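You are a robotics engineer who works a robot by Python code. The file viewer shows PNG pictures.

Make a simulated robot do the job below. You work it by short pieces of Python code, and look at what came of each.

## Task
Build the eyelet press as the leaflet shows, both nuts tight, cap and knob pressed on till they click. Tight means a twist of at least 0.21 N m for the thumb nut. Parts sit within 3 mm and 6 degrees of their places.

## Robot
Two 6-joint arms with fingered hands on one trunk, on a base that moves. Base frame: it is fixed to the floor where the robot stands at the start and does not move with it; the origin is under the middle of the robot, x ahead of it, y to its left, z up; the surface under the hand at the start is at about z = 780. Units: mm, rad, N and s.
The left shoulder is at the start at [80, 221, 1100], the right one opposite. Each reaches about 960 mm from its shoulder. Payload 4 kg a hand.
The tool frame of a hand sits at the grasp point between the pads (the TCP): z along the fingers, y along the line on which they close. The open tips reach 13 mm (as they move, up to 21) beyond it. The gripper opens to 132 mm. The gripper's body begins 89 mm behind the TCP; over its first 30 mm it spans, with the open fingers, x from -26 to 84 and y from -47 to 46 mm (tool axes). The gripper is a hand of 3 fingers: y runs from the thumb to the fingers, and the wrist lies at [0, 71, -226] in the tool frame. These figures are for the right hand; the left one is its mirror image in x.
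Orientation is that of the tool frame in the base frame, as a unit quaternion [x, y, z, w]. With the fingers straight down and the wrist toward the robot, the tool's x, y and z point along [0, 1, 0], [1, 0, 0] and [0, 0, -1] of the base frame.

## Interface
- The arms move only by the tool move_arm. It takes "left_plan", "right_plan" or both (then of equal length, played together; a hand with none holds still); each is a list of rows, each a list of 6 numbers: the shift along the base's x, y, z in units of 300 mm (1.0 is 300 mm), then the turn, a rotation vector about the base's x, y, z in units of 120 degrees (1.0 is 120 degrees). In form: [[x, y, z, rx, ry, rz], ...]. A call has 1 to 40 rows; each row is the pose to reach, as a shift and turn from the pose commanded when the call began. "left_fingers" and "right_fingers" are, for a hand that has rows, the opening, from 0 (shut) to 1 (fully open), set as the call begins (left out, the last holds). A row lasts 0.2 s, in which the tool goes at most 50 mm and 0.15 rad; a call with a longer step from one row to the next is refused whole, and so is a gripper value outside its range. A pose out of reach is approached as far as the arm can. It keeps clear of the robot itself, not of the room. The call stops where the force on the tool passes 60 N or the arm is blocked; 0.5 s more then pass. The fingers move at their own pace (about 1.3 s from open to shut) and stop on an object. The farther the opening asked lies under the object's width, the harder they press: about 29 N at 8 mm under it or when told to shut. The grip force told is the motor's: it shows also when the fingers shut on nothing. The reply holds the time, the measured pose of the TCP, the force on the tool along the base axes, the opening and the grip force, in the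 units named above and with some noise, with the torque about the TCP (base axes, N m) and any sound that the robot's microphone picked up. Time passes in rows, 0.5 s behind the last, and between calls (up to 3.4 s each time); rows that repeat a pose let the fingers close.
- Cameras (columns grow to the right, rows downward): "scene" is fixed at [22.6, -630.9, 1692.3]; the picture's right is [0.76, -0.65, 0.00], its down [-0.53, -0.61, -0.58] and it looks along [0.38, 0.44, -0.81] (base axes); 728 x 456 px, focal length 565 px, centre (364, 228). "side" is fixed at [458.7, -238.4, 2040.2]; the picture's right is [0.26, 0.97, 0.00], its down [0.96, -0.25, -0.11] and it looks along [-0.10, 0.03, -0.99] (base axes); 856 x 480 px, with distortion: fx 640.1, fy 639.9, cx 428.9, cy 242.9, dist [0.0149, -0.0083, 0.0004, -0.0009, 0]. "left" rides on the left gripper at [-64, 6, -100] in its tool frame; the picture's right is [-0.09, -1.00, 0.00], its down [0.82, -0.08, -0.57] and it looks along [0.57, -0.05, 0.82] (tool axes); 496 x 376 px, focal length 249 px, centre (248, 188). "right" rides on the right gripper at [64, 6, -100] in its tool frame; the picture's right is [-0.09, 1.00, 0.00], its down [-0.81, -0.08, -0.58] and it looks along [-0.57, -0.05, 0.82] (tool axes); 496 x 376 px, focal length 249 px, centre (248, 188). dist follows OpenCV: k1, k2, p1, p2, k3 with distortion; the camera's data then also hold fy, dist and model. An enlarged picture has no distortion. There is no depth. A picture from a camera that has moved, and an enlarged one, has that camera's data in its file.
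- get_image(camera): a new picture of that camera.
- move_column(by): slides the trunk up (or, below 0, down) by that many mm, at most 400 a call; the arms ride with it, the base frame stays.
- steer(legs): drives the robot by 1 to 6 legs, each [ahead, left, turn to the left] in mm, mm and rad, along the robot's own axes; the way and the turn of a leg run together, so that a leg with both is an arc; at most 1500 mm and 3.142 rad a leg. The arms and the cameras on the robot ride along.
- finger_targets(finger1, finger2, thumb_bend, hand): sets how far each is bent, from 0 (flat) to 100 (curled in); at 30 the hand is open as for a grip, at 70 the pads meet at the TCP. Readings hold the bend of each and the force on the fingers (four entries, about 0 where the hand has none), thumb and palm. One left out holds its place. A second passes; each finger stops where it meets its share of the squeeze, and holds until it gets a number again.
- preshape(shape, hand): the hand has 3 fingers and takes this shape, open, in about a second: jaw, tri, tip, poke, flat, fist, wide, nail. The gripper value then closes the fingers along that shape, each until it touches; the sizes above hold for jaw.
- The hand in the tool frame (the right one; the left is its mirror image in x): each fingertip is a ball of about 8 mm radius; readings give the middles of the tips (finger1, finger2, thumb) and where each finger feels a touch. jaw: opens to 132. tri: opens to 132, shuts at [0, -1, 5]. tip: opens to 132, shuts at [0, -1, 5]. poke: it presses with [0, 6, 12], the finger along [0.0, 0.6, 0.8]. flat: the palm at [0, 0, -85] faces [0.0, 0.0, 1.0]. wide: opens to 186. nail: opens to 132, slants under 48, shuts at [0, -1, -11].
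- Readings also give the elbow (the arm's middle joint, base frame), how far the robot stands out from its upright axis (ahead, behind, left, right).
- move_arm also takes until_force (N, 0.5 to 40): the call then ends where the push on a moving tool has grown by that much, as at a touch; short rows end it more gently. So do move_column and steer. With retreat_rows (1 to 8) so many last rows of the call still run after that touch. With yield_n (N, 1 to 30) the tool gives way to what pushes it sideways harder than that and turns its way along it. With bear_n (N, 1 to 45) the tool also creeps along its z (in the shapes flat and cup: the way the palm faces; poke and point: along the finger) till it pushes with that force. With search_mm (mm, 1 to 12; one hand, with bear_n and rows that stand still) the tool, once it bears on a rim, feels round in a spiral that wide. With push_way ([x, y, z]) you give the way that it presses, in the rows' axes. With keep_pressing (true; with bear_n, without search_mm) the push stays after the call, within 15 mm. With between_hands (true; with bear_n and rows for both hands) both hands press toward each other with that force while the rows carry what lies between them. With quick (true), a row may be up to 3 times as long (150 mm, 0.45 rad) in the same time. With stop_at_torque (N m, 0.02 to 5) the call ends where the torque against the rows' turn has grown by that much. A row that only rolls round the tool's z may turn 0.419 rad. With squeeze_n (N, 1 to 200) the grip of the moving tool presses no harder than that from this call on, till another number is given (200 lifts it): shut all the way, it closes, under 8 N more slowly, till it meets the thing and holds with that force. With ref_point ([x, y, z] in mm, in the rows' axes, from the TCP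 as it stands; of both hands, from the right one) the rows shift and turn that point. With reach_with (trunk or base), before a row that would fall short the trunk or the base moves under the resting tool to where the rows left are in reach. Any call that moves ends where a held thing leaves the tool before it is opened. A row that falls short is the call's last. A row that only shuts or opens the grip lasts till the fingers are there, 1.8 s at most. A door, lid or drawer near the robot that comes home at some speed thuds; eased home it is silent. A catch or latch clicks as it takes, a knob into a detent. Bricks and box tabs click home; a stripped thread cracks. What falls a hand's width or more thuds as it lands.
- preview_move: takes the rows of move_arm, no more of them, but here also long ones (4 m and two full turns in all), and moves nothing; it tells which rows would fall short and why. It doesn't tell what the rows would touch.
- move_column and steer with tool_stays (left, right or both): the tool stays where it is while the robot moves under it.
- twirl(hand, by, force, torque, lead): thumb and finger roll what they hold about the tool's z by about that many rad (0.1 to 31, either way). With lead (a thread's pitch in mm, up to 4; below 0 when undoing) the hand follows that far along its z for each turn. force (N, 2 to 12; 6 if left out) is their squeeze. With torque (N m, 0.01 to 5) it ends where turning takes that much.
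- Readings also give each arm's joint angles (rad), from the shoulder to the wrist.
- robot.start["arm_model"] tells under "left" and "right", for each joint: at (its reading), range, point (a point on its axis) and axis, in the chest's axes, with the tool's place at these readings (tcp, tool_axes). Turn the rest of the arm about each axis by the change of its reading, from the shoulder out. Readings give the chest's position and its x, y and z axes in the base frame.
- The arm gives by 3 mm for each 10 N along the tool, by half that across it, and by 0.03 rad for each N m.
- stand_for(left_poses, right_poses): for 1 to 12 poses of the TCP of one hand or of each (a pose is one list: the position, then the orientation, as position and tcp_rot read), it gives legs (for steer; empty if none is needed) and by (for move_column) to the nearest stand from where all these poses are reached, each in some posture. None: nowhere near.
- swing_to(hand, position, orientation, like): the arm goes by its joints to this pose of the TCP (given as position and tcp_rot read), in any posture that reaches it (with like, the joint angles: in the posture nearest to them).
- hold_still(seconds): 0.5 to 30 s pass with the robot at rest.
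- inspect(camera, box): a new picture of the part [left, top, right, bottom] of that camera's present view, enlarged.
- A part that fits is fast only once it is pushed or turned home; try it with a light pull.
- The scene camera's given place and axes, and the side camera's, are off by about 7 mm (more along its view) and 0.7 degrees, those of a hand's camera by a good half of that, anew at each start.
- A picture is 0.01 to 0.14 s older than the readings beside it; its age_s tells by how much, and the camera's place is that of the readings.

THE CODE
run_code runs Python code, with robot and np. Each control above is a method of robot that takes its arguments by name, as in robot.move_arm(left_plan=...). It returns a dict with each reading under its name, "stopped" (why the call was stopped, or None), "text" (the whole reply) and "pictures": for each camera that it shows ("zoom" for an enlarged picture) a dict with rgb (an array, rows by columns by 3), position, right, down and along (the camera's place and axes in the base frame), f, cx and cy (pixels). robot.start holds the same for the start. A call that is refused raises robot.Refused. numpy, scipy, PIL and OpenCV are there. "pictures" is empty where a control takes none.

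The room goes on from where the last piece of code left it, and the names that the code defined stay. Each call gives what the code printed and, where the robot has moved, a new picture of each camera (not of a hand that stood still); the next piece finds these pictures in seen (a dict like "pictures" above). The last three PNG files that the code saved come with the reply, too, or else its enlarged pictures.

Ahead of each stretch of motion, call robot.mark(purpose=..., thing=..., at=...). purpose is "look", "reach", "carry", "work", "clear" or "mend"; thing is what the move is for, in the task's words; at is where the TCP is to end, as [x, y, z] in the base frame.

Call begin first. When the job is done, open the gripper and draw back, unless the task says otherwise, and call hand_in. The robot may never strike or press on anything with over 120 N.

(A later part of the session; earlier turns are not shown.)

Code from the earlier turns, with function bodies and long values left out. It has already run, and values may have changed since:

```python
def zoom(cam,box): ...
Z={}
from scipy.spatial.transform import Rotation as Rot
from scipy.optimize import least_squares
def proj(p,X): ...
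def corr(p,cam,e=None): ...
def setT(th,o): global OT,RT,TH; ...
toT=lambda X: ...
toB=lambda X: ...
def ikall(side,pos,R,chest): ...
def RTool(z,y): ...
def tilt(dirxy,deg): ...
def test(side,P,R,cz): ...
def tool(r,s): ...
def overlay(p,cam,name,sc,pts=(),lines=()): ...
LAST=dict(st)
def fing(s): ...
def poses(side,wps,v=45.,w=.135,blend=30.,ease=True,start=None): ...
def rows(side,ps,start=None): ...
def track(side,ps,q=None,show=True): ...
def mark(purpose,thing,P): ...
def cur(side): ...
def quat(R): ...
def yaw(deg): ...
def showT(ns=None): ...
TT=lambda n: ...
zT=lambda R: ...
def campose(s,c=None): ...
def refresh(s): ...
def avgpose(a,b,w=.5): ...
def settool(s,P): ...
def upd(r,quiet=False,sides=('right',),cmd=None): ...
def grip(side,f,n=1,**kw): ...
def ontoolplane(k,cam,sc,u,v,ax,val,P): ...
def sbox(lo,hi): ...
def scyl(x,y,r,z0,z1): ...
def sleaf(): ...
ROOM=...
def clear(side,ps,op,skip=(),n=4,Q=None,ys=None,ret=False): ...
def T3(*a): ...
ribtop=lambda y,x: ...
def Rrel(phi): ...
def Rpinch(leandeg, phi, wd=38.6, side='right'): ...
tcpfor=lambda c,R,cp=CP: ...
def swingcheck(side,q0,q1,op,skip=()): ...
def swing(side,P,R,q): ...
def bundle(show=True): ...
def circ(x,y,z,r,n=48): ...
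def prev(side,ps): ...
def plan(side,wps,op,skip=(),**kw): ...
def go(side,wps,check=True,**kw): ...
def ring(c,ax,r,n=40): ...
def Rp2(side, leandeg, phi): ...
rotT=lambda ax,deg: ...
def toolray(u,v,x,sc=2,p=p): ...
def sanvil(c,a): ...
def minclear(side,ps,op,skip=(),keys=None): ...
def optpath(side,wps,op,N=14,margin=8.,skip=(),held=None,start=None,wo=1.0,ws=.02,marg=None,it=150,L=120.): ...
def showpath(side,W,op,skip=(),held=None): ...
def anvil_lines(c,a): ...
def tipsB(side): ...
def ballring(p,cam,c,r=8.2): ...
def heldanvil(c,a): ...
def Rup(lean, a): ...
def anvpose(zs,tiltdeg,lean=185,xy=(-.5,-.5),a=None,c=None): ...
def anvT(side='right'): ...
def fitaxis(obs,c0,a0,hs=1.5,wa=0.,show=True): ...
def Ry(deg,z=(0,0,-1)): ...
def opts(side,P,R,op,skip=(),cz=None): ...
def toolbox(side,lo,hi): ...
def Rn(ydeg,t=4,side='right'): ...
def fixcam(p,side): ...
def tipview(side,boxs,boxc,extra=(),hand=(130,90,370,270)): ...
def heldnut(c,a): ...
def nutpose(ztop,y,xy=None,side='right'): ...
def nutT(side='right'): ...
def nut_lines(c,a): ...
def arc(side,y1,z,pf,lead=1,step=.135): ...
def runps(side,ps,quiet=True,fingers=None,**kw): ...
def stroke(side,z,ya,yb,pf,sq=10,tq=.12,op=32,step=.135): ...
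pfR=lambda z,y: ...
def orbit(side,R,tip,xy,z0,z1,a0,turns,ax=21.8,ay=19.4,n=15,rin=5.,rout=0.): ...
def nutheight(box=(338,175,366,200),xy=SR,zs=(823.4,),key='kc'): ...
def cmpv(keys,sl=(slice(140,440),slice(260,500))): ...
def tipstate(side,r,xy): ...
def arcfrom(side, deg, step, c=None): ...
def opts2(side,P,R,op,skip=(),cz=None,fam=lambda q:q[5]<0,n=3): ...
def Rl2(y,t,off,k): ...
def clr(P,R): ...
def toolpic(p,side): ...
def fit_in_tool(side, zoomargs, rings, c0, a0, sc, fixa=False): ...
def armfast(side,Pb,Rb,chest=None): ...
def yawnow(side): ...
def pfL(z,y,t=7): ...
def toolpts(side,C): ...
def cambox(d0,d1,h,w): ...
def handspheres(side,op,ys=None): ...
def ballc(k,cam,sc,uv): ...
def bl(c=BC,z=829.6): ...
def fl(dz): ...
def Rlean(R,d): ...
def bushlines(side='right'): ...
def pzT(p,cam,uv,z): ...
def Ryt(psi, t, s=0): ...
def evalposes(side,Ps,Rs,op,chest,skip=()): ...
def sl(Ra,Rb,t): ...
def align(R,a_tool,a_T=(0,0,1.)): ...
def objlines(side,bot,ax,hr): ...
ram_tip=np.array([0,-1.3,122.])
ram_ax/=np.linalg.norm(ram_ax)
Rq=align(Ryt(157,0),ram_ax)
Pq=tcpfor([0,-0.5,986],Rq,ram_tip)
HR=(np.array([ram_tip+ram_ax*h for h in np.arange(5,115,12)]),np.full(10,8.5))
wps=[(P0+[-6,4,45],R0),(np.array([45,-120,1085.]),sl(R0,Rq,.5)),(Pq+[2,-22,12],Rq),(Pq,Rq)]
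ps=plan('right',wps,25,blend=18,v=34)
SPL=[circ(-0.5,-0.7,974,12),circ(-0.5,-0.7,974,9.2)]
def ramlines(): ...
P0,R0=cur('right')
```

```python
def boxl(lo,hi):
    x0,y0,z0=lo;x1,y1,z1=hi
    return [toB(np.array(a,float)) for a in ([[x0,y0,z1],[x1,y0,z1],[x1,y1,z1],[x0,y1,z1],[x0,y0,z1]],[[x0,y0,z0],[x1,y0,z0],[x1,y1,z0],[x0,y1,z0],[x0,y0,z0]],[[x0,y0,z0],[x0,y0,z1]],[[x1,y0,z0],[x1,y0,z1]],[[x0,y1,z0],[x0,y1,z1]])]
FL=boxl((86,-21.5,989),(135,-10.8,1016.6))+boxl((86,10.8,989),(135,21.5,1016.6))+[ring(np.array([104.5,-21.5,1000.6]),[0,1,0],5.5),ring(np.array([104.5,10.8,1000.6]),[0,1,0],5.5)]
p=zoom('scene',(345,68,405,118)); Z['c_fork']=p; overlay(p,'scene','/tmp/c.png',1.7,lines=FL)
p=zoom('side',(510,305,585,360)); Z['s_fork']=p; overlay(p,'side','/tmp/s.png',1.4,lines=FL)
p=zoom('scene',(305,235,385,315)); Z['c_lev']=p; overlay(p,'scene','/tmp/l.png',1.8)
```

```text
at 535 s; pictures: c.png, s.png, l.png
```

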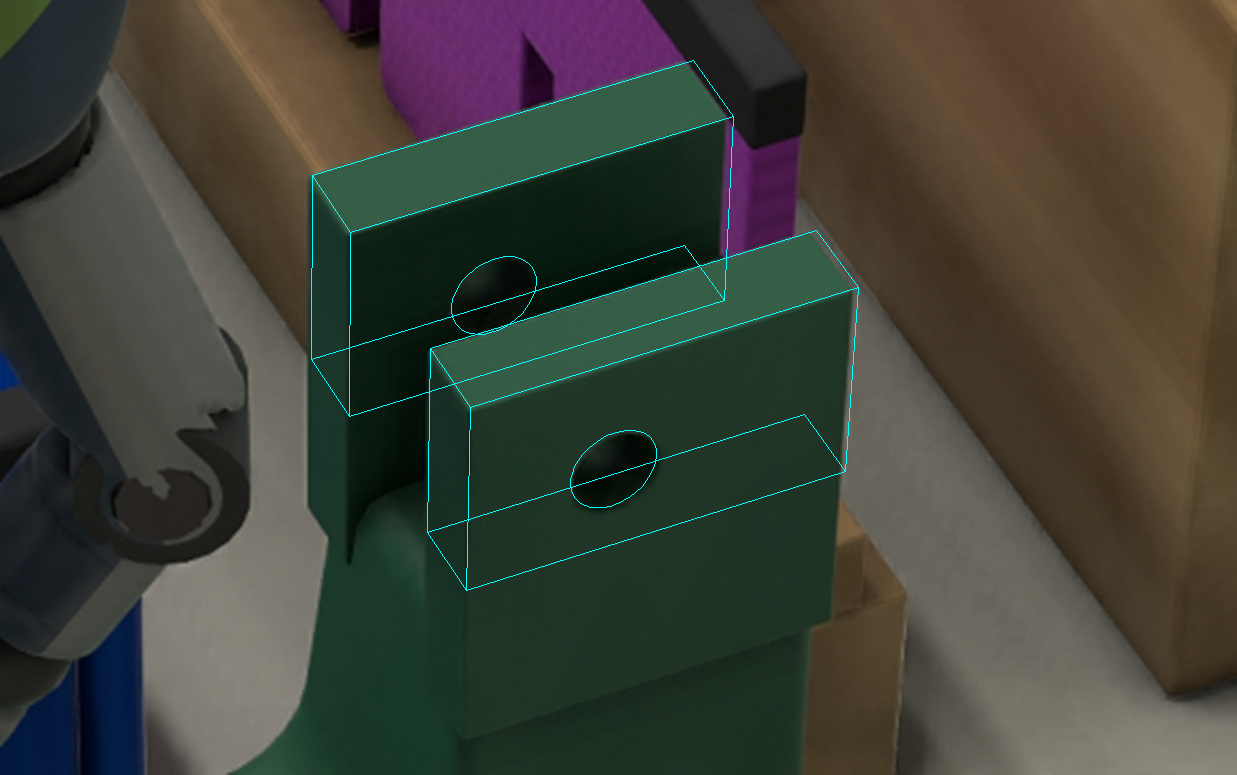

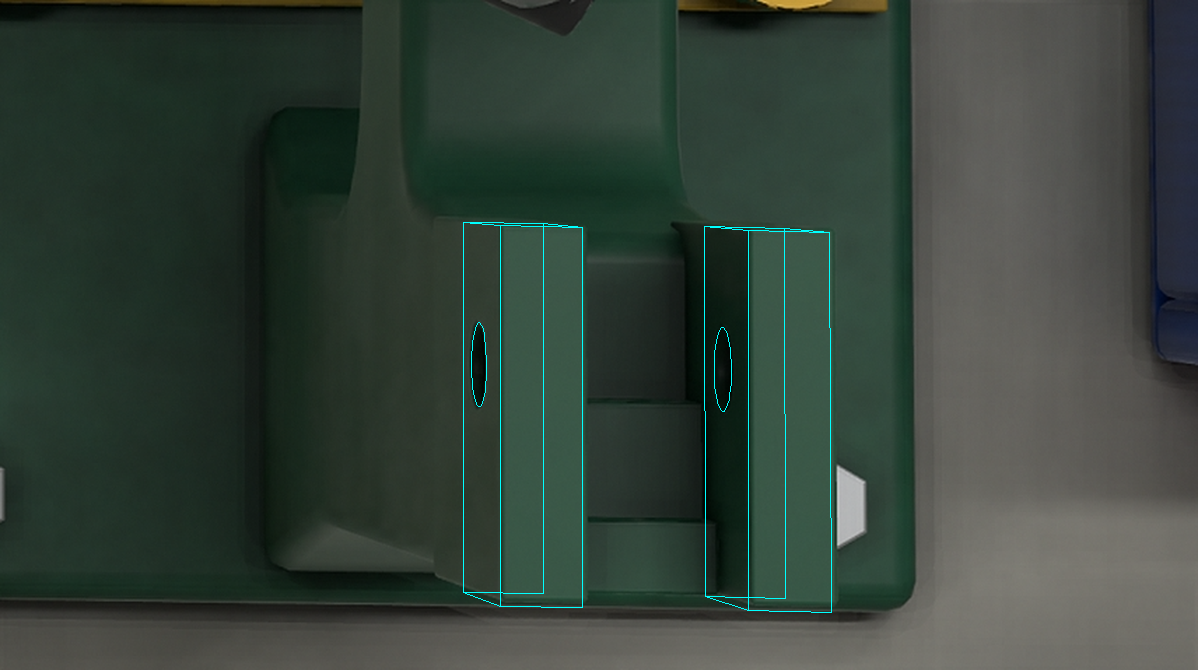

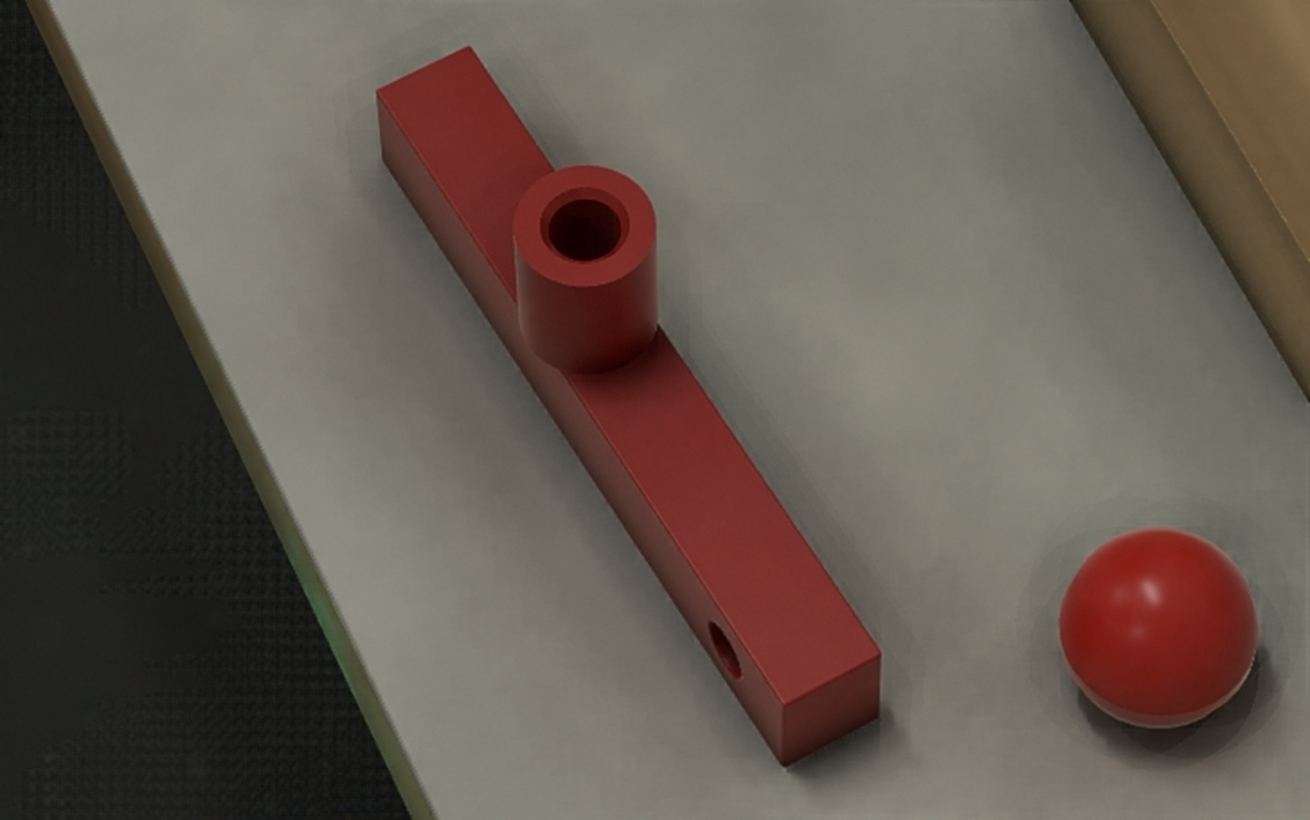

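```python
p=Z['c_lev']; sc=1.8
f=lambda uv,z:pzT(p,'scene',((uv[0]+.5)/sc-.5,(uv[1]+.5)/sc-.5),z)
C=[f(uv,804.4) for uv in ((377,91),(470,46),(881,653),(784,704))]; print(np.array(C).round(1))
print('bottom',f((784,766),781.2),f((878,716),781.2),f((383,160),781.2),'boss',f((585,225),834.2), np.linalg.norm(f((514,225),834.2)-f((656,225),834.2)),np.linalg.norm(f((549,230),832.5)-f((621,230),832.5)))
# hole centre on the near side face
q=corr(p,'scene'); uv=((725+.5)/sc-.5,(650+.5)/sc-.5); d=np.array(q['along'])+np.array(q['right'])*(uv[0]-q['cx'])/q['f']+np.array(q['down'])*(uv[1]-q['cy'])/q['f']; o=toT(np.array(q['position'])); d=RT.T@d
u=C[3]-C[0]; u/=np.linalg.norm(u); n=np.cross(u,[0,0,1]); t=((C[3]-o)@n)/(d@n); H=o+t*d; print('hole',H,'from end',(C[3]-H)@u)
ps_=Z['s_fork']; g=lambda uv,z:pzT(ps_,'side',((uv[0]+.5)/1.4-.5,(uv[1]+.5)/1.4-.5),z)
print('shelf front',g((640,403),987),'stop base',g((640,517),987),'stop top',g((640,523),997))
p=zoom('side',(375,228,470,275)); Z['s_lev']=p; overlay(p,'side','/tmp/s.png',1.4,lines=[toB(np.array(C+[C[0]])),circ(-49.7,-202.8,834.2,12)])
```

```text
[[ -66.1 -143.   804.4]
 [ -46.7 -141.   804.4]
 [ -31.5 -286.1  804.4]
 [ -50.7 -288.   804.4]]
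bottom [ -50.66 -288.1   781.2 ] [ -31.62 -286.16  781.2 ] [ -66.22 -143.12  781.2 ] boss [ -49.86 -202.75  834.2 ] 24.753963737105803 12.56883300997021
hole [ -52.84 -268.1   791.48] from end 20.000877691351157
shelf front [109.63   2.52 987.  ] stop base [124.73   2.51 987.  ] stop top [125.     0.53 997.  ]
at 535 s; pictures: s.png
```

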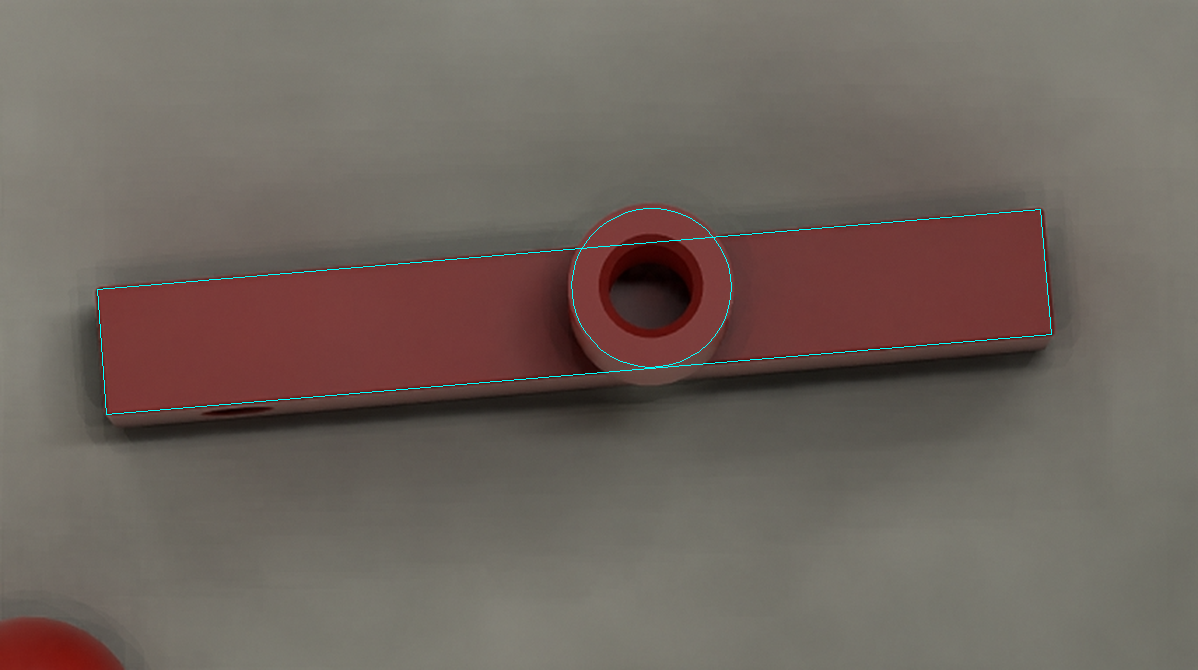

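```python
ROOM['ramon']=scyl(0,0,16,973,986.6)
BOSS=np.array([-49.85,-202.75]); LEVDIR=np.degrees(np.arctan2(u[1],u[0])); print(LEVDIR)
CPL=np.array([0,1.8,4.5])
for psi in (60,70,80,90):
    R=Ryt(psi,0); R2=Ryt(psi-LEVDIR,0)
    print(psi,opts2('right',tcpfor([*BOSS,820],R,CPL),R,46,skip=('levboss',),n=2),'|',opts2('right',tcpfor([39.6,0,1058],R2,CPL),R2,24,n=1),opts2('right',tcpfor([39.6,0,1027.6],R2,CPL),R2,46,n=2))
Rl=Ryt(75,0); Pl=tcpfor([*BOSS,820],Rl,CPL)
P0,R0=cur('right')
wps=[(P0+[0,0,28],R0),(np.array([-12,-60,1000.]),sl(R0,Rl,.2)),(np.array([-40,-170,920.]),sl(R0,Rl,.75)),(Pl+[0,0,45],Rl),(Pl+[0,0,30],Rl)]
ps=plan('right',wps,48,blend=14,v=40)
```

```text
-83.95587129650853
60 ([-0.2, -0.08, 1.31, -0.37, -1.83, -0.56], [('lever', 5.3, 'nail'), ('table', 28.2, 'nail')]) | ([-0.59, 0.16, 1.74, -0.71, -1.77, -1.85], [('fork', 38.1, 'nail')]) ([-0.59, 0.15, 1.67, -0.7, -1.71, -1.79], [('fork', 12.0, 'nail'), ('ramon', 30.5, 'nail')])
70 ([-0.23, -0.1, 1.33, -0.45, -1.78, -0.69], [('lever', 5.3, 'nail'), ('table', 28.2, 'nail')]) | ([-0.58, 0.13, 1.78, -0.67, -1.67, -1.99], [('fork', 37.1, 'nail')]) ([-0.58, 0.12, 1.71, -0.67, -1.6, -1.93], [('fork', 9.8, 'nail'), ('ramon', 30.5, 'nail')])
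80 ([-0.26, -0.12, 1.35, -0.52, -1.71, -0.81], [('lever', 5.3, 'nail'), ('table', 28.2, 'nail')]) | ([-0.57, 0.1, 1.81, -0.62, -1.57, -2.13], [('fork', 36.6, 'nail')]) ([-0.57, 0.09, 1.74, -0.62, -1.5, -2.08], [('fork', 8.5, 'nail'), ('ramon', 30.5, 'nail')])
90 ([-0.28, -0.14, 1.38, -0.58, -1.64, -0.94], [('lever', 5.3, 'nail'), ('table', 28.2, 'nail')]) | ([-0.56, 0.08, 1.85, -0.54, -1.48, -2.28], [('fork', 36.5, 'nail')]) ([-0.56, 0.06, 1.77, -0.55, -1.4, -2.24], [('fork', 8.0, 'nail'), ('ramon', 30.5, 'nail')])
13 rows, max err 0.0 qmin [-0.65 -0.16  1.47 -0.69 -1.87 -1.88] qmax [-0.24  0.04  1.81 -0.49 -1.56 -0.8 ] qend [-0.24 -0.14  1.47 -0.49 -1.83 -0.8 ] max dq 0.11
clear: [('ramon', (10.7, 'f2tip', 1)), ('levboss', (16.8, 'f2tip', 12)), ('springon', (21.5, 'thtip', 0)), ('fork', (33.0, 'th', 0)), ('lever', (35.3, 'nail', 12)), ('col', (40.8, 'nail', 0))]
preview: every row is in reach
at 535 s; pictures: scene, side
```

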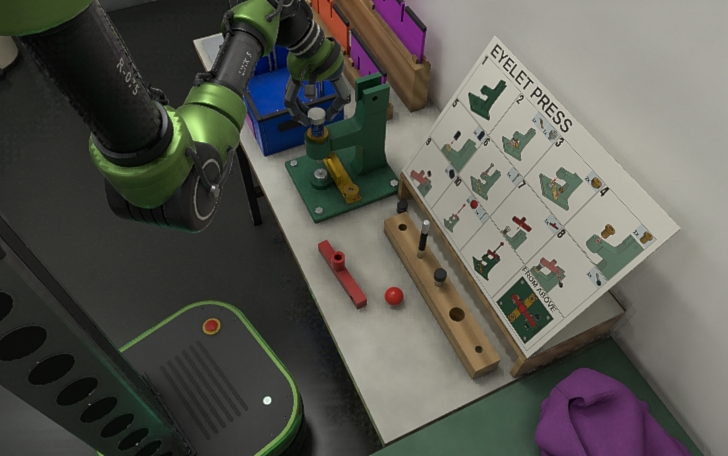

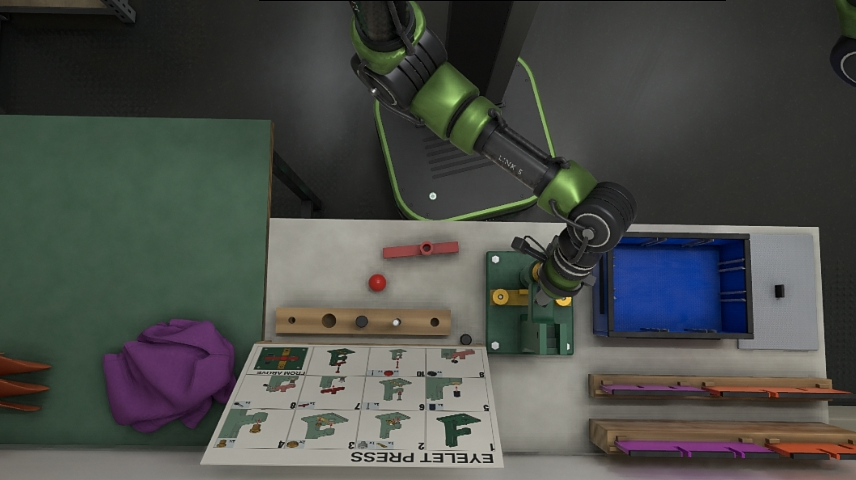

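```python
Rl=Ryt(64,0); Pl=tcpfor([*BOSS,820],Rl,CPL)
wps=[(P0+[0,0,34],R0),(np.array([-12,-65,1008.]),sl(R0,Rl,.17)),(np.array([-42,-175,910.]),sl(R0,Rl,.72)),(Pl+[0,0,42],Rl),(Pl+[0,0,28],Rl)]
ps=plan('right',wps,48,blend=14,v=40)
mark('clear','ram',P0+[0,0,30])
r=go('right',[(P0+[0,0,-0.2],R0)],fingers=48/132,quiet=True)
mark('reach','lever',Pl)
r=go('right',wps,blend=14,v=40,hold=1)
LL=[toB(np.array(C+[C[0]])),circ(*BOSS,834.2,12.5)]
tipview('right',None,(305,205,395,300),LL,hand=(130,40,370,220))
p=zoom('scene',(285,95,350,190)); overlay(p,'scene','/tmp/c2.png',1.3,lines=[circ(0,0,986.4,14.7),circ(0,0,973.7,16)])
```

```text
15 rows, max err 0.0 qmin [-0.65 -0.16  1.44 -0.69 -1.93 -1.88] qmax [-0.21  0.04  1.84 -0.41 -1.56 -0.65] qend [-0.21 -0.12  1.44 -0.41 -1.89 -0.65] max dq 0.11
clear: [('ramon', (10.7, 'thtip', 0)), ('levboss', (15.6, 'f2tip', 14)), ('springon', (21.0, 'thtip', 0)), ('fork', (32.7, 'th', 0)), ('lever', (33.3, 'nail', 14)), ('col', (40.5, 'nail', 0))]
preview: every row is in reach
t 539.5 stopped: None
right T [ -49.4  -203.58  850.23] z [0.002, -0.004, -1.0] y [0.434, 0.901, -0.002] F [ 0.48 -0.6  -0.1 ] M [0.02 0.01 0.01] open 48.2 grip 0.1 q [-0.22 -0.12  1.44 -0.42 -1.89 -0.65]
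  > right joints allow a turn about the tool's z of: [3.84, -2.269]
  > stops so far: 1, the hardest at 61 N
at 539 s; pictures: scene, right, side, vc.png, vh.png, c2.png
```

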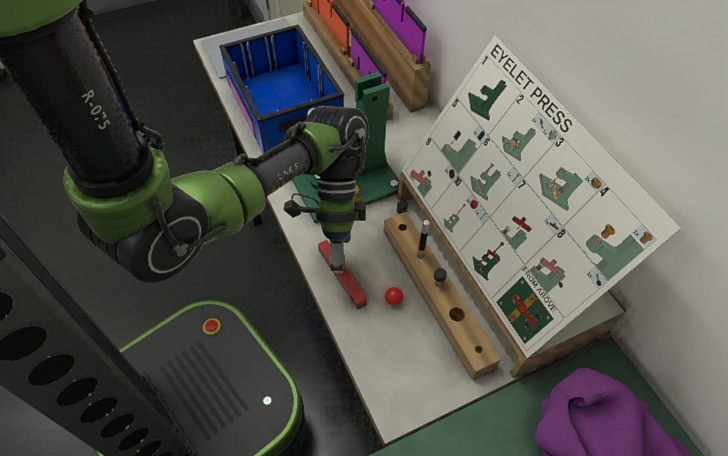

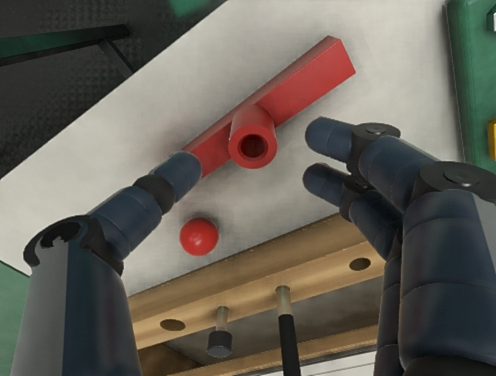

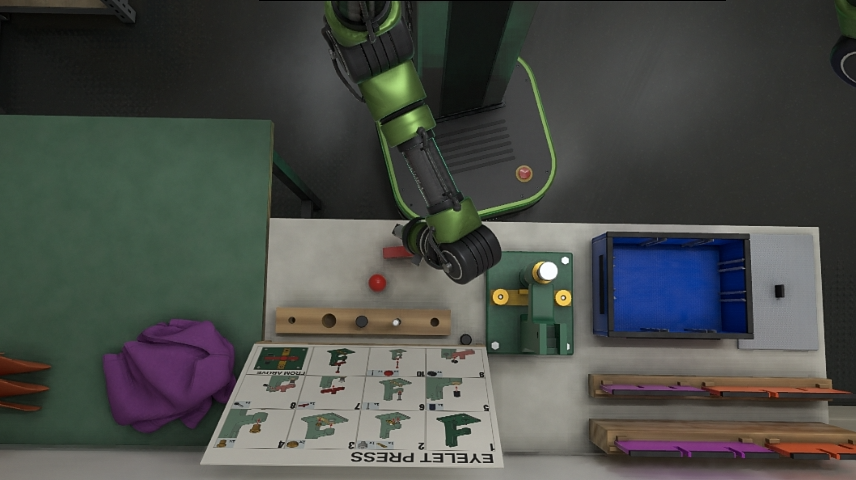

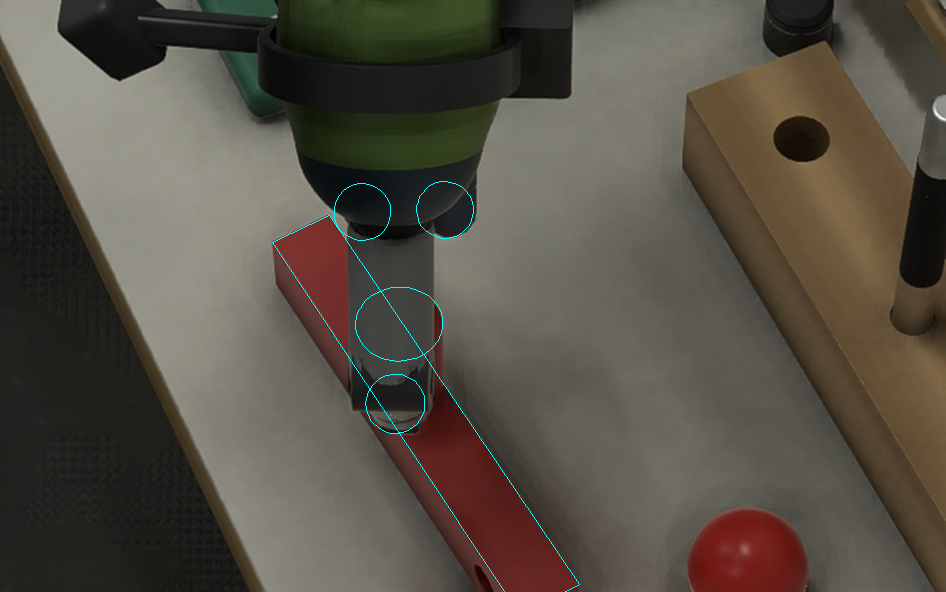

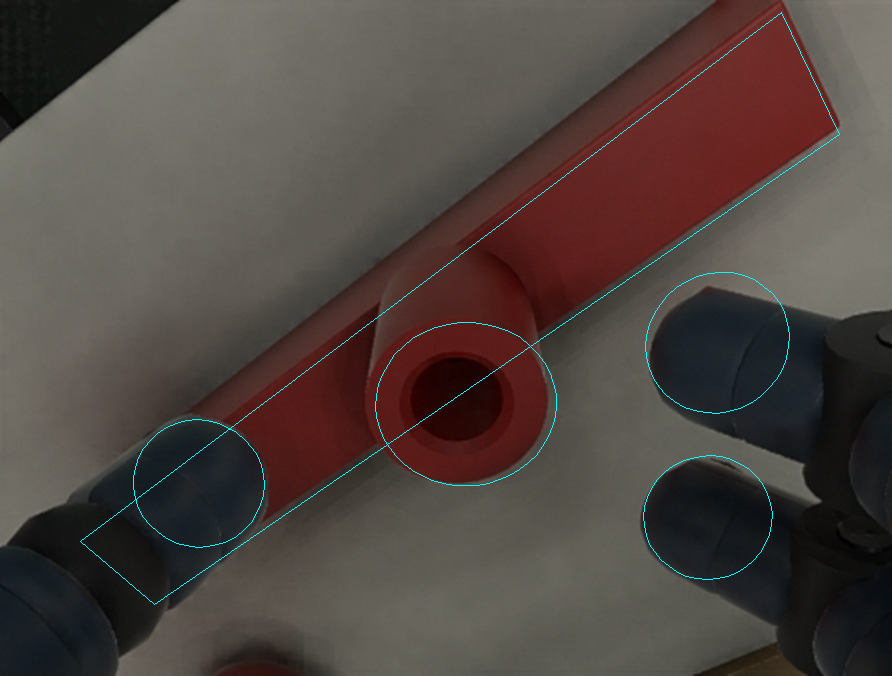

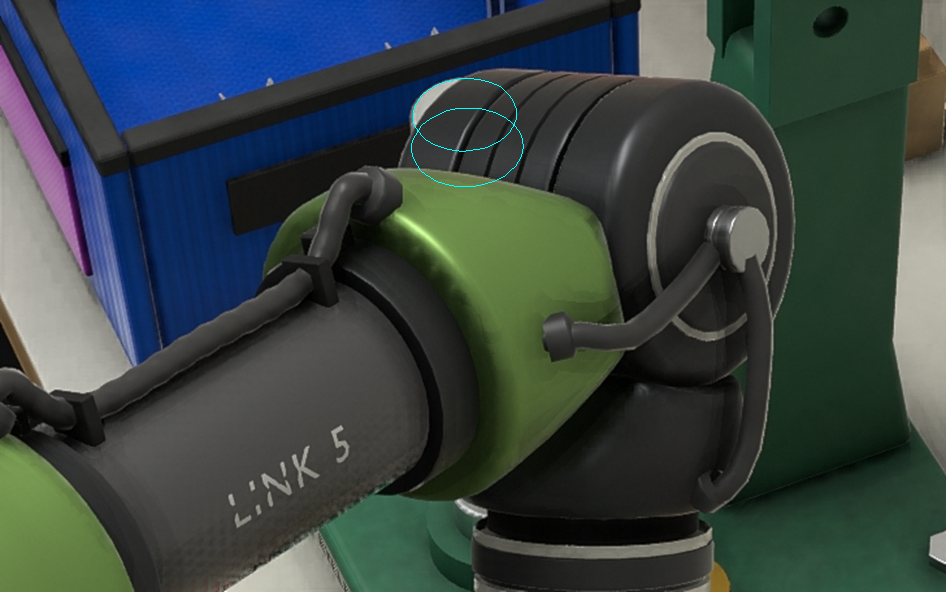

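```python
r=go('right',[(Pl+[-1.0,0,0],Rl)],v=10,blend=1,quiet=True)
r=grip('right',0,n=3,squeeze_n=24)
print([toT(t) for t in tipsB('right')])
tipview('right',None,None,LL,hand=(130,40,370,220))
```

```text
t 543.2 stopped: None
right T [ -53.22 -205.54  823.29] z [0.003, -0.002, -1.0] y [0.435, 0.901, -0.0] F [-0.24  2.01  0.5 ] M [ 0.03 -0.01 -0.01] open 17.9 grip 23.8 q [-0.22 -0.1   1.33 -0.41 -1.81 -0.61]
  > right_mean force: [0.2, 0.34, -0.12]
  > right_touch: [[8.2, 10.7, 5.5], [-8.1, 13.4, 5.1], [0.0, -9.3, 3.1]]
  > right joints allow a turn about the tool's z of: [3.665, -2.094]
  > stops so far: 1, the hardest at 61 N
right bend [66.0, 65.0, 65.0] ff [11.6, 14.1, 0.0, 0.0, 20.5, 0.0] tips [[11.9, 14.5, 5.0], [-12.0, 16.3, 4.9], [0.2, -15.6, 3.0]]
[array([ -56.83, -186.55,  818.69]), array([ -34.54, -195.34,  818.85]), array([ -59.42, -218.73,  820.74])]
at 543 s; pictures: scene, right, side, vh.png
```

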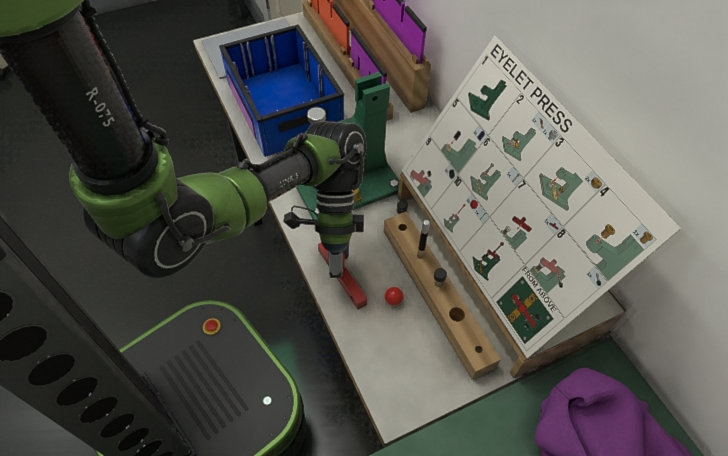

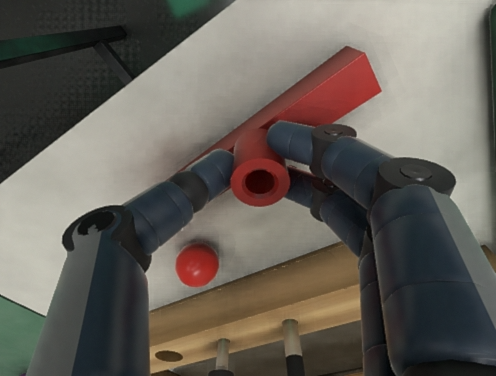

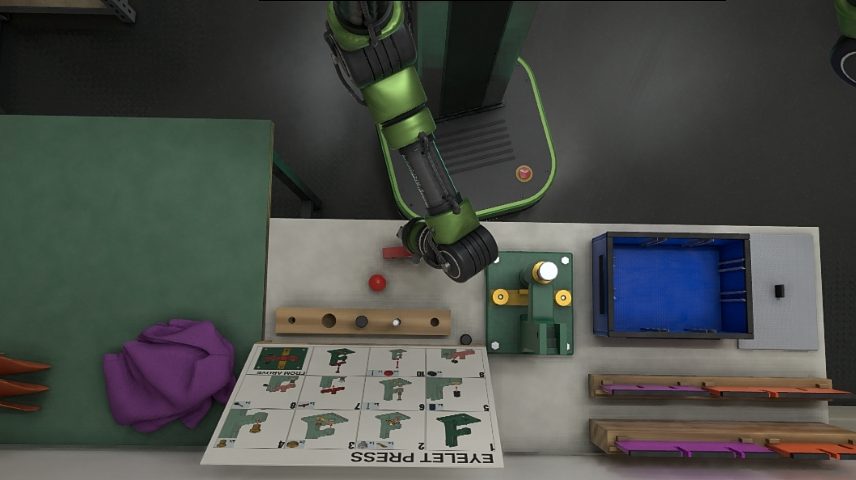

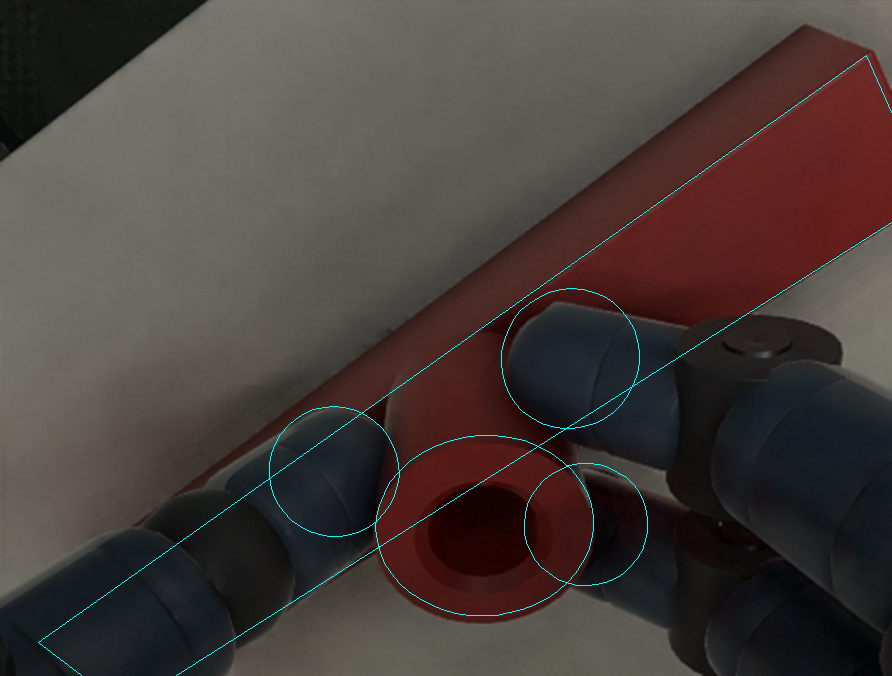

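```python
Pg,Rg=tool(LAST,'right')
ul=np.r_[u[:2]/np.linalg.norm(u[:2]),0]; vl=np.cross([0,0,1.],ul)
LEV0=np.r_[BOSS,781.2]+ul*84.8   # bottom centre of the hole end
lev_o=Rg.T@(toB(LEV0)-Pg); lev_R=Rg.T@RT@np.array([ul,vl,[0,0,1.]]).T
def levlines(o=None,Rm=None):
    P,R=tool(LAST,'right'); o=lev_o if o is None else o; Rm=lev_R if Rm is None else Rm
    f=lambda X:(np.array(X,float)@Rm.T+o)@R.T+P
    L=[f([[0,-9.75,z],[0,9.75,z],[-146,9.75,z],[-146,-9.75,z],[0,-9.75,z]]) for z in(0,23.2)]
    t=np.linspace(0,2*np.pi,40); L.append(f(np.c_[-84.8+12.5*np.cos(t),12.5*np.sin(t),53+0*t])); L.append(f(np.c_[-20+5.5*np.cos(t),-9.75+0*t,11.6+5.5*np.sin(t)]))
    print('end',toT(f([[0,0,0]])[0]),'free',toT(f([[-146,0,0]])[0]),'up',(RT.T@R@Rm[:,2]).round(3).tolist()); return L
ROOM.pop('lever',None); ROOM.pop('levboss',None)
mark('carry','lever',[40,0,1032])
P0,R0=cur('right')
r=go('right',[(P0+[0,0,30],R0)],v=10,blend=1,hold=2); fing('right')
tipview('right',(365,205,480,290),(295,205,395,315),levlines(),hand=(130,20,410,230))
```

```text
t 544.7 stopped: None
right T [ -52.44 -204.76  854.41] z [0.001, -0.001, -1.0] y [0.441, 0.898, -0.001] F [ 0.67  0.19 -5.7 ] M [-0.01  0.02 -0.02] open 17.8 grip 24.0 q [-0.22 -0.13  1.46 -0.41 -1.9  -0.65]
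  > right_mean force: [-0.33, 0.04, -5.53]
  > right_touch: [[7.8, 12.0, 4.8], [-8.4, 12.6, 5.3], [-0.6, -8.7, 2.9]]
  > right joints allow a turn about the tool's z of: [0.524, -2.269]
  > stops so far: 1, the hardest at 61 N
right bend [67.0, 65.0, 65.0] ff [11.5, 14.8, 0.0, 0.0, 20.8, 0.0] tips [[12.5, 13.3, 3.9], [-12.0, 16.3, 4.9], [0.2, -15.6, 3.0]]
end [ -41.1  -287.09  811.42] free [ -56.19 -141.87  811.45] up [0.0, -0.0, 1.0]
at 545 s; pictures: scene, right, side, vs.png, vc.png, vh.png
```

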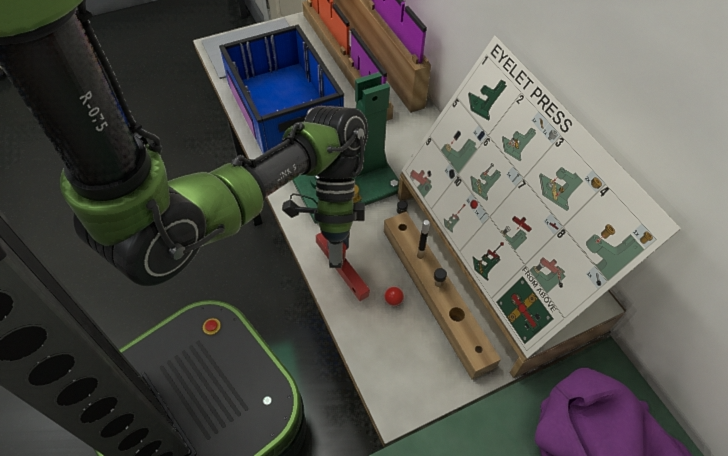

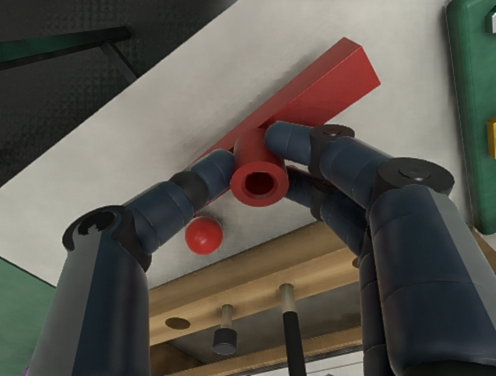

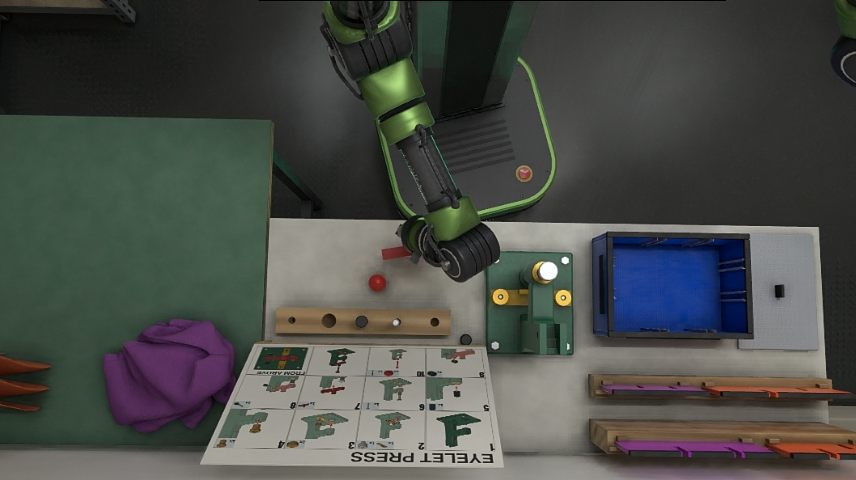

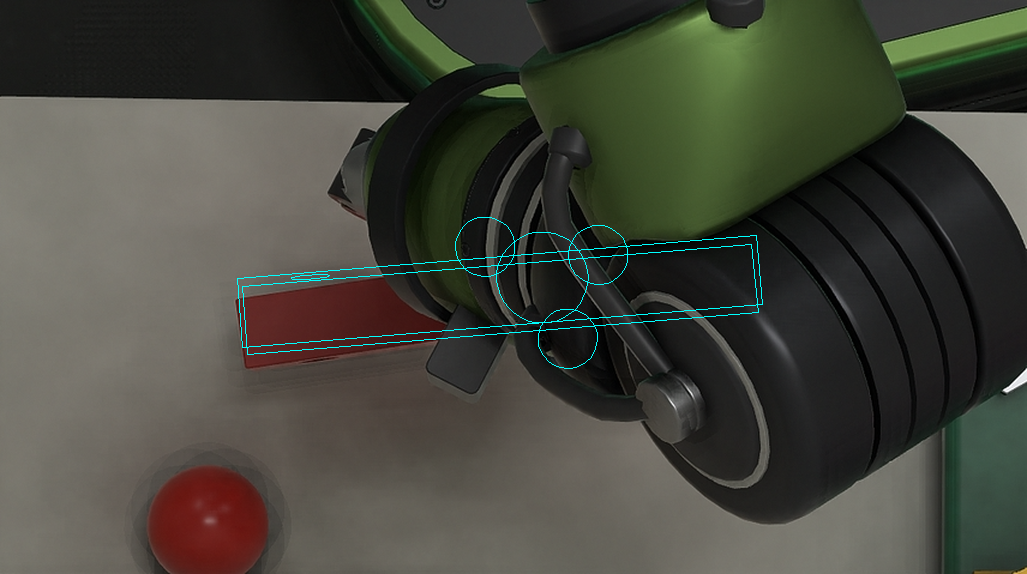

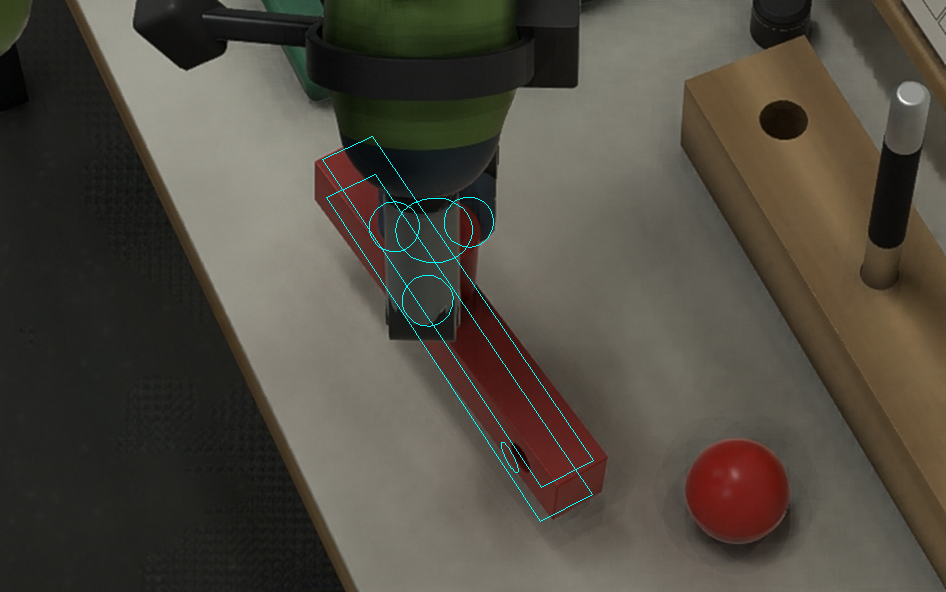

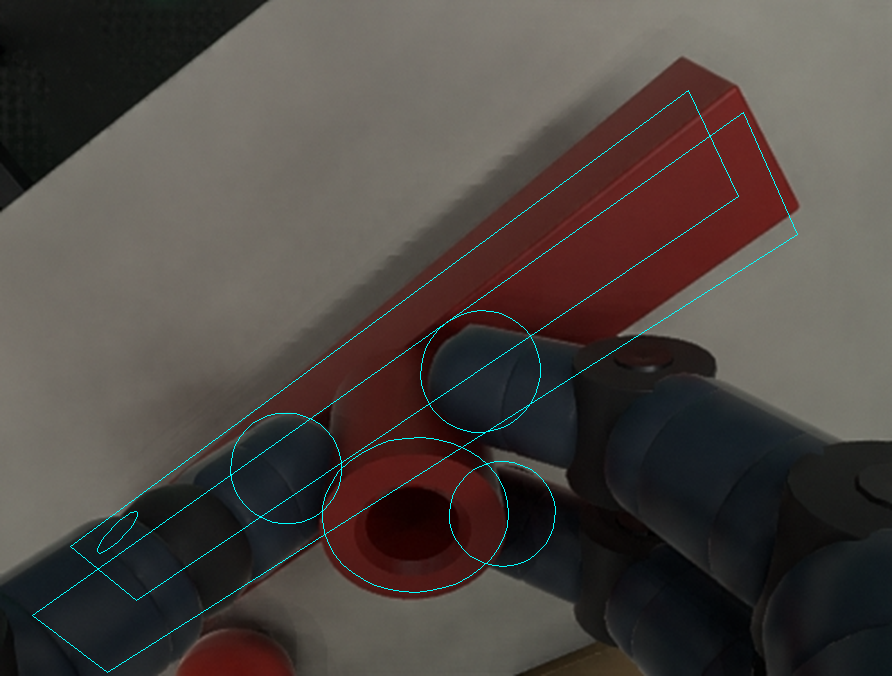

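```python
def fitbody(obs,oT,RTm,hs=1.2):
    """obs: (key,cam,scale,[(local xyz,(u,v))..]); returns T-frame origin and rotation"""
    def un(x): return oT+x[:3],Rot.from_rotvec(x[3:6]).as_matrix()@RTm
    def f(x):
        o,Rm=un(x); out=list(x[6:]/hs*.3)
        for k,cam,sc,pts in obs:
            q=corr(Z[k],cam); X=np.array([a for a,b in pts],float)@Rm.T+o+(x[6:] if cam in('left','right') else 0); U=(proj(q,toB(X))+.5)*sc-.5
            mm=np.linalg.norm(toB(X)-np.array(q['position']),axis=1)/q['f']/sc
            out+=list(((U-np.array([b for a,b in pts]))*mm[:,None]).ravel())
        return np.array(out)
    s=least_squares(f,np.zeros(9),x_scale=[1,1,1,.02,.02,.02,1,1,1],loss='soft_l1',f_scale=.5); o,Rm=un(s.x)
    print('o',o,'x',Rm[:,0].round(3).tolist(),'z',Rm[:,2].round(3).tolist(),'hand shift',s.x[6:],'rms',np.sqrt((s.fun[3:]**2).mean()).round(2),'max',np.abs(s.fun[3:]).max().round(2)); return o,Rm
P,R=tool(LAST,'right')
obs=[('vs','side',1.2,[((0,-9.75,23.2),(235,299)),((0,9.75,0),(246,368))]),
     ('vc','scene',1.3,[((0,-9.75,23.2),(555,485)),((0,9.75,23.2),(606,457)),((0,-9.75,0),(553,517)),((0,9.75,0),(603,492)),((-146,-9.75,23.2),(315,162)),((-146,-9.75,0),(316,199))]),
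     ('vh','right',1.8,[((-146,-9.75,23.2),(737,86)),((-146,9.75,23.2),(799,207)),((-146,-9.75,0),(683,57)),((-84.8,0,53),(412,524))])]
o,Rm=fitbody(obs,toT(P+R@lev_o),RT.T@R@lev_R)
lev_o=R.T@(toB(o)-P); lev_R=R.T@RT@Rm
Rf=RT@lev_R.T; Pf=tcpfor([121.5,0,1023],Rf,lev_o); print(Pf,RT.T@Rf[:,1],RT.T@Rf[:,2])
HLV=(np.array([lev_o+lev_R@np.array([x,0,11.6]) for x in np.linspace(-138,-8,11)]),np.full(11,15.))
P0,R0=cur('right')
wps=[(np.array([-50,-195,930.]),sl(R0,Rf,.15)),(np.array([-20,-120,1040.]),sl(R0,Rf,.6)),(Pf+[-6,-12,12],Rf)]
W=optpath('right',wps,22,N=12,margin=18,held=HLV); showpath('right',W,22,held=HLV); W=W+[(Pf,Rf)]
ps=plan('right',W,22,blend=15,v=32,w=.1)
```

```text
o [ -37.21 -286.83  810.23] x [0.159, -0.987, -0.03] z [0.039, -0.024, 0.999] hand shift [-1.21  1.31 -0.44] rms 0.4 max 1.3
[  36.77   -3.37 1064.09] [-0.82  0.58 -0.01] [ 0.03  0.04 -1.  ]
[ -45.3 -191.2  875.7] [ 0.04  0.   -1.  ] [0.32 0.95 0.02] [(39.4, 'knob', 'held'), (48.2, 'table', 'held'), (59.9, 'plate', 'held')]
[ -38.1 -177.5  897.5] [ 0.08  0.01 -1.  ] [0.21 0.98 0.02] [(59.8, 'knob', 'held'), (68.9, 'plate', 'held'), (69.3, 'rack', 'held')]
[ -31.1 -163.5  919.3] [ 0.11  0.01 -0.99] [0.09 1.   0.02] [(61.3, 'rod', 'held'), (73.8, 'rack', 'held'), (82.6, 'bolt', 'held')]
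[ -24.1 -149.3  941. ] [ 0.13  0.02 -0.99] [-0.03  1.    0.01] [(57.2, 'rod', 'held'), (75.7, 'head', 'held'), (80.1, 'ramon', 'f2')]
[ -17.2 -134.6  962.5] [ 0.15  0.02 -0.99] [-0.14  0.99 -0.  ] [(62.8, 'rod', 'held'), (64.7, 'head', 'held'), (67.0, 'ramon', 'f2')]
[ -10.3 -119.6  983.4] [ 0.16  0.02 -0.99] [-0.25  0.97 -0.02] [(56.5, 'head', 'held'), (59.8, 'ramon', 'f2'), (60.6, 'bushon', 'held')]
[  -3.5 -104.1 1003.5] [ 0.16  0.03 -0.99] [-0.36  0.93 -0.03] [(51.7, 'ramon', 'f2'), (54.6, 'head', 'held'), (55.7, 'bushon', 'held')]
[   3.4  -88.  1022.4] [ 0.16  0.03 -0.99] [-0.46  0.89 -0.05] [(40.6, 'ramon', 'held'), (46.1, 'springon', 'held'), (56.8, 'bushon', 'held')]
[  10.2  -71.3 1039.8] [ 0.15  0.03 -0.99] [-0.56  0.83 -0.06] [(31.8, 'ramon', 'held'), (41.4, 'springon', 'held'), (53.4, 'fork', 'held')]
[  17.   -53.7 1055. ] [ 0.12  0.03 -0.99] [-0.65  0.76 -0.05] [(30.7, 'fork', 'held'), (30.8, 'ramon', 'held'), (43.0, 'springon', 'held')]
[  23.9  -35.2 1067.4] [ 0.09  0.04 -1.  ] [-0.74  0.67 -0.04] [(14.9, 'fork', 'held'), (36.4, 'ramon', 'held'), (49.1, 'springon', 'held')]
[  30.8  -15.4 1076.1] [ 0.03  0.04 -1.  ] [-0.82  0.58 -0.01] [(14.6, 'fork', 'held'), (45.0, 'ramon', 'held'), (56.6, 'col', 'held')]
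17 rows, max err 0.0 qmin [-0.59 -0.16  1.48 -0.8  -1.9  -1.86] qmax [-0.24  0.12  1.9  -0.43 -1.74 -0.67] qend [-0.59  0.12  1.79 -0.71 -1.74 -1.84] max dq 0.1
clear: [('fork', (42.4, 'nail', 16)), ('ramon', (48.0, 'nail', 10)), ('springon', (58.9, 'nail', 10)), ('table', (64.3, 'nail', 0)), ('col', (76.7, 'nail', 16)), ('bushon', (77.1, 'nail', 8))]
preview: every row is in reach
at 545 s; pictures: scene, side
```

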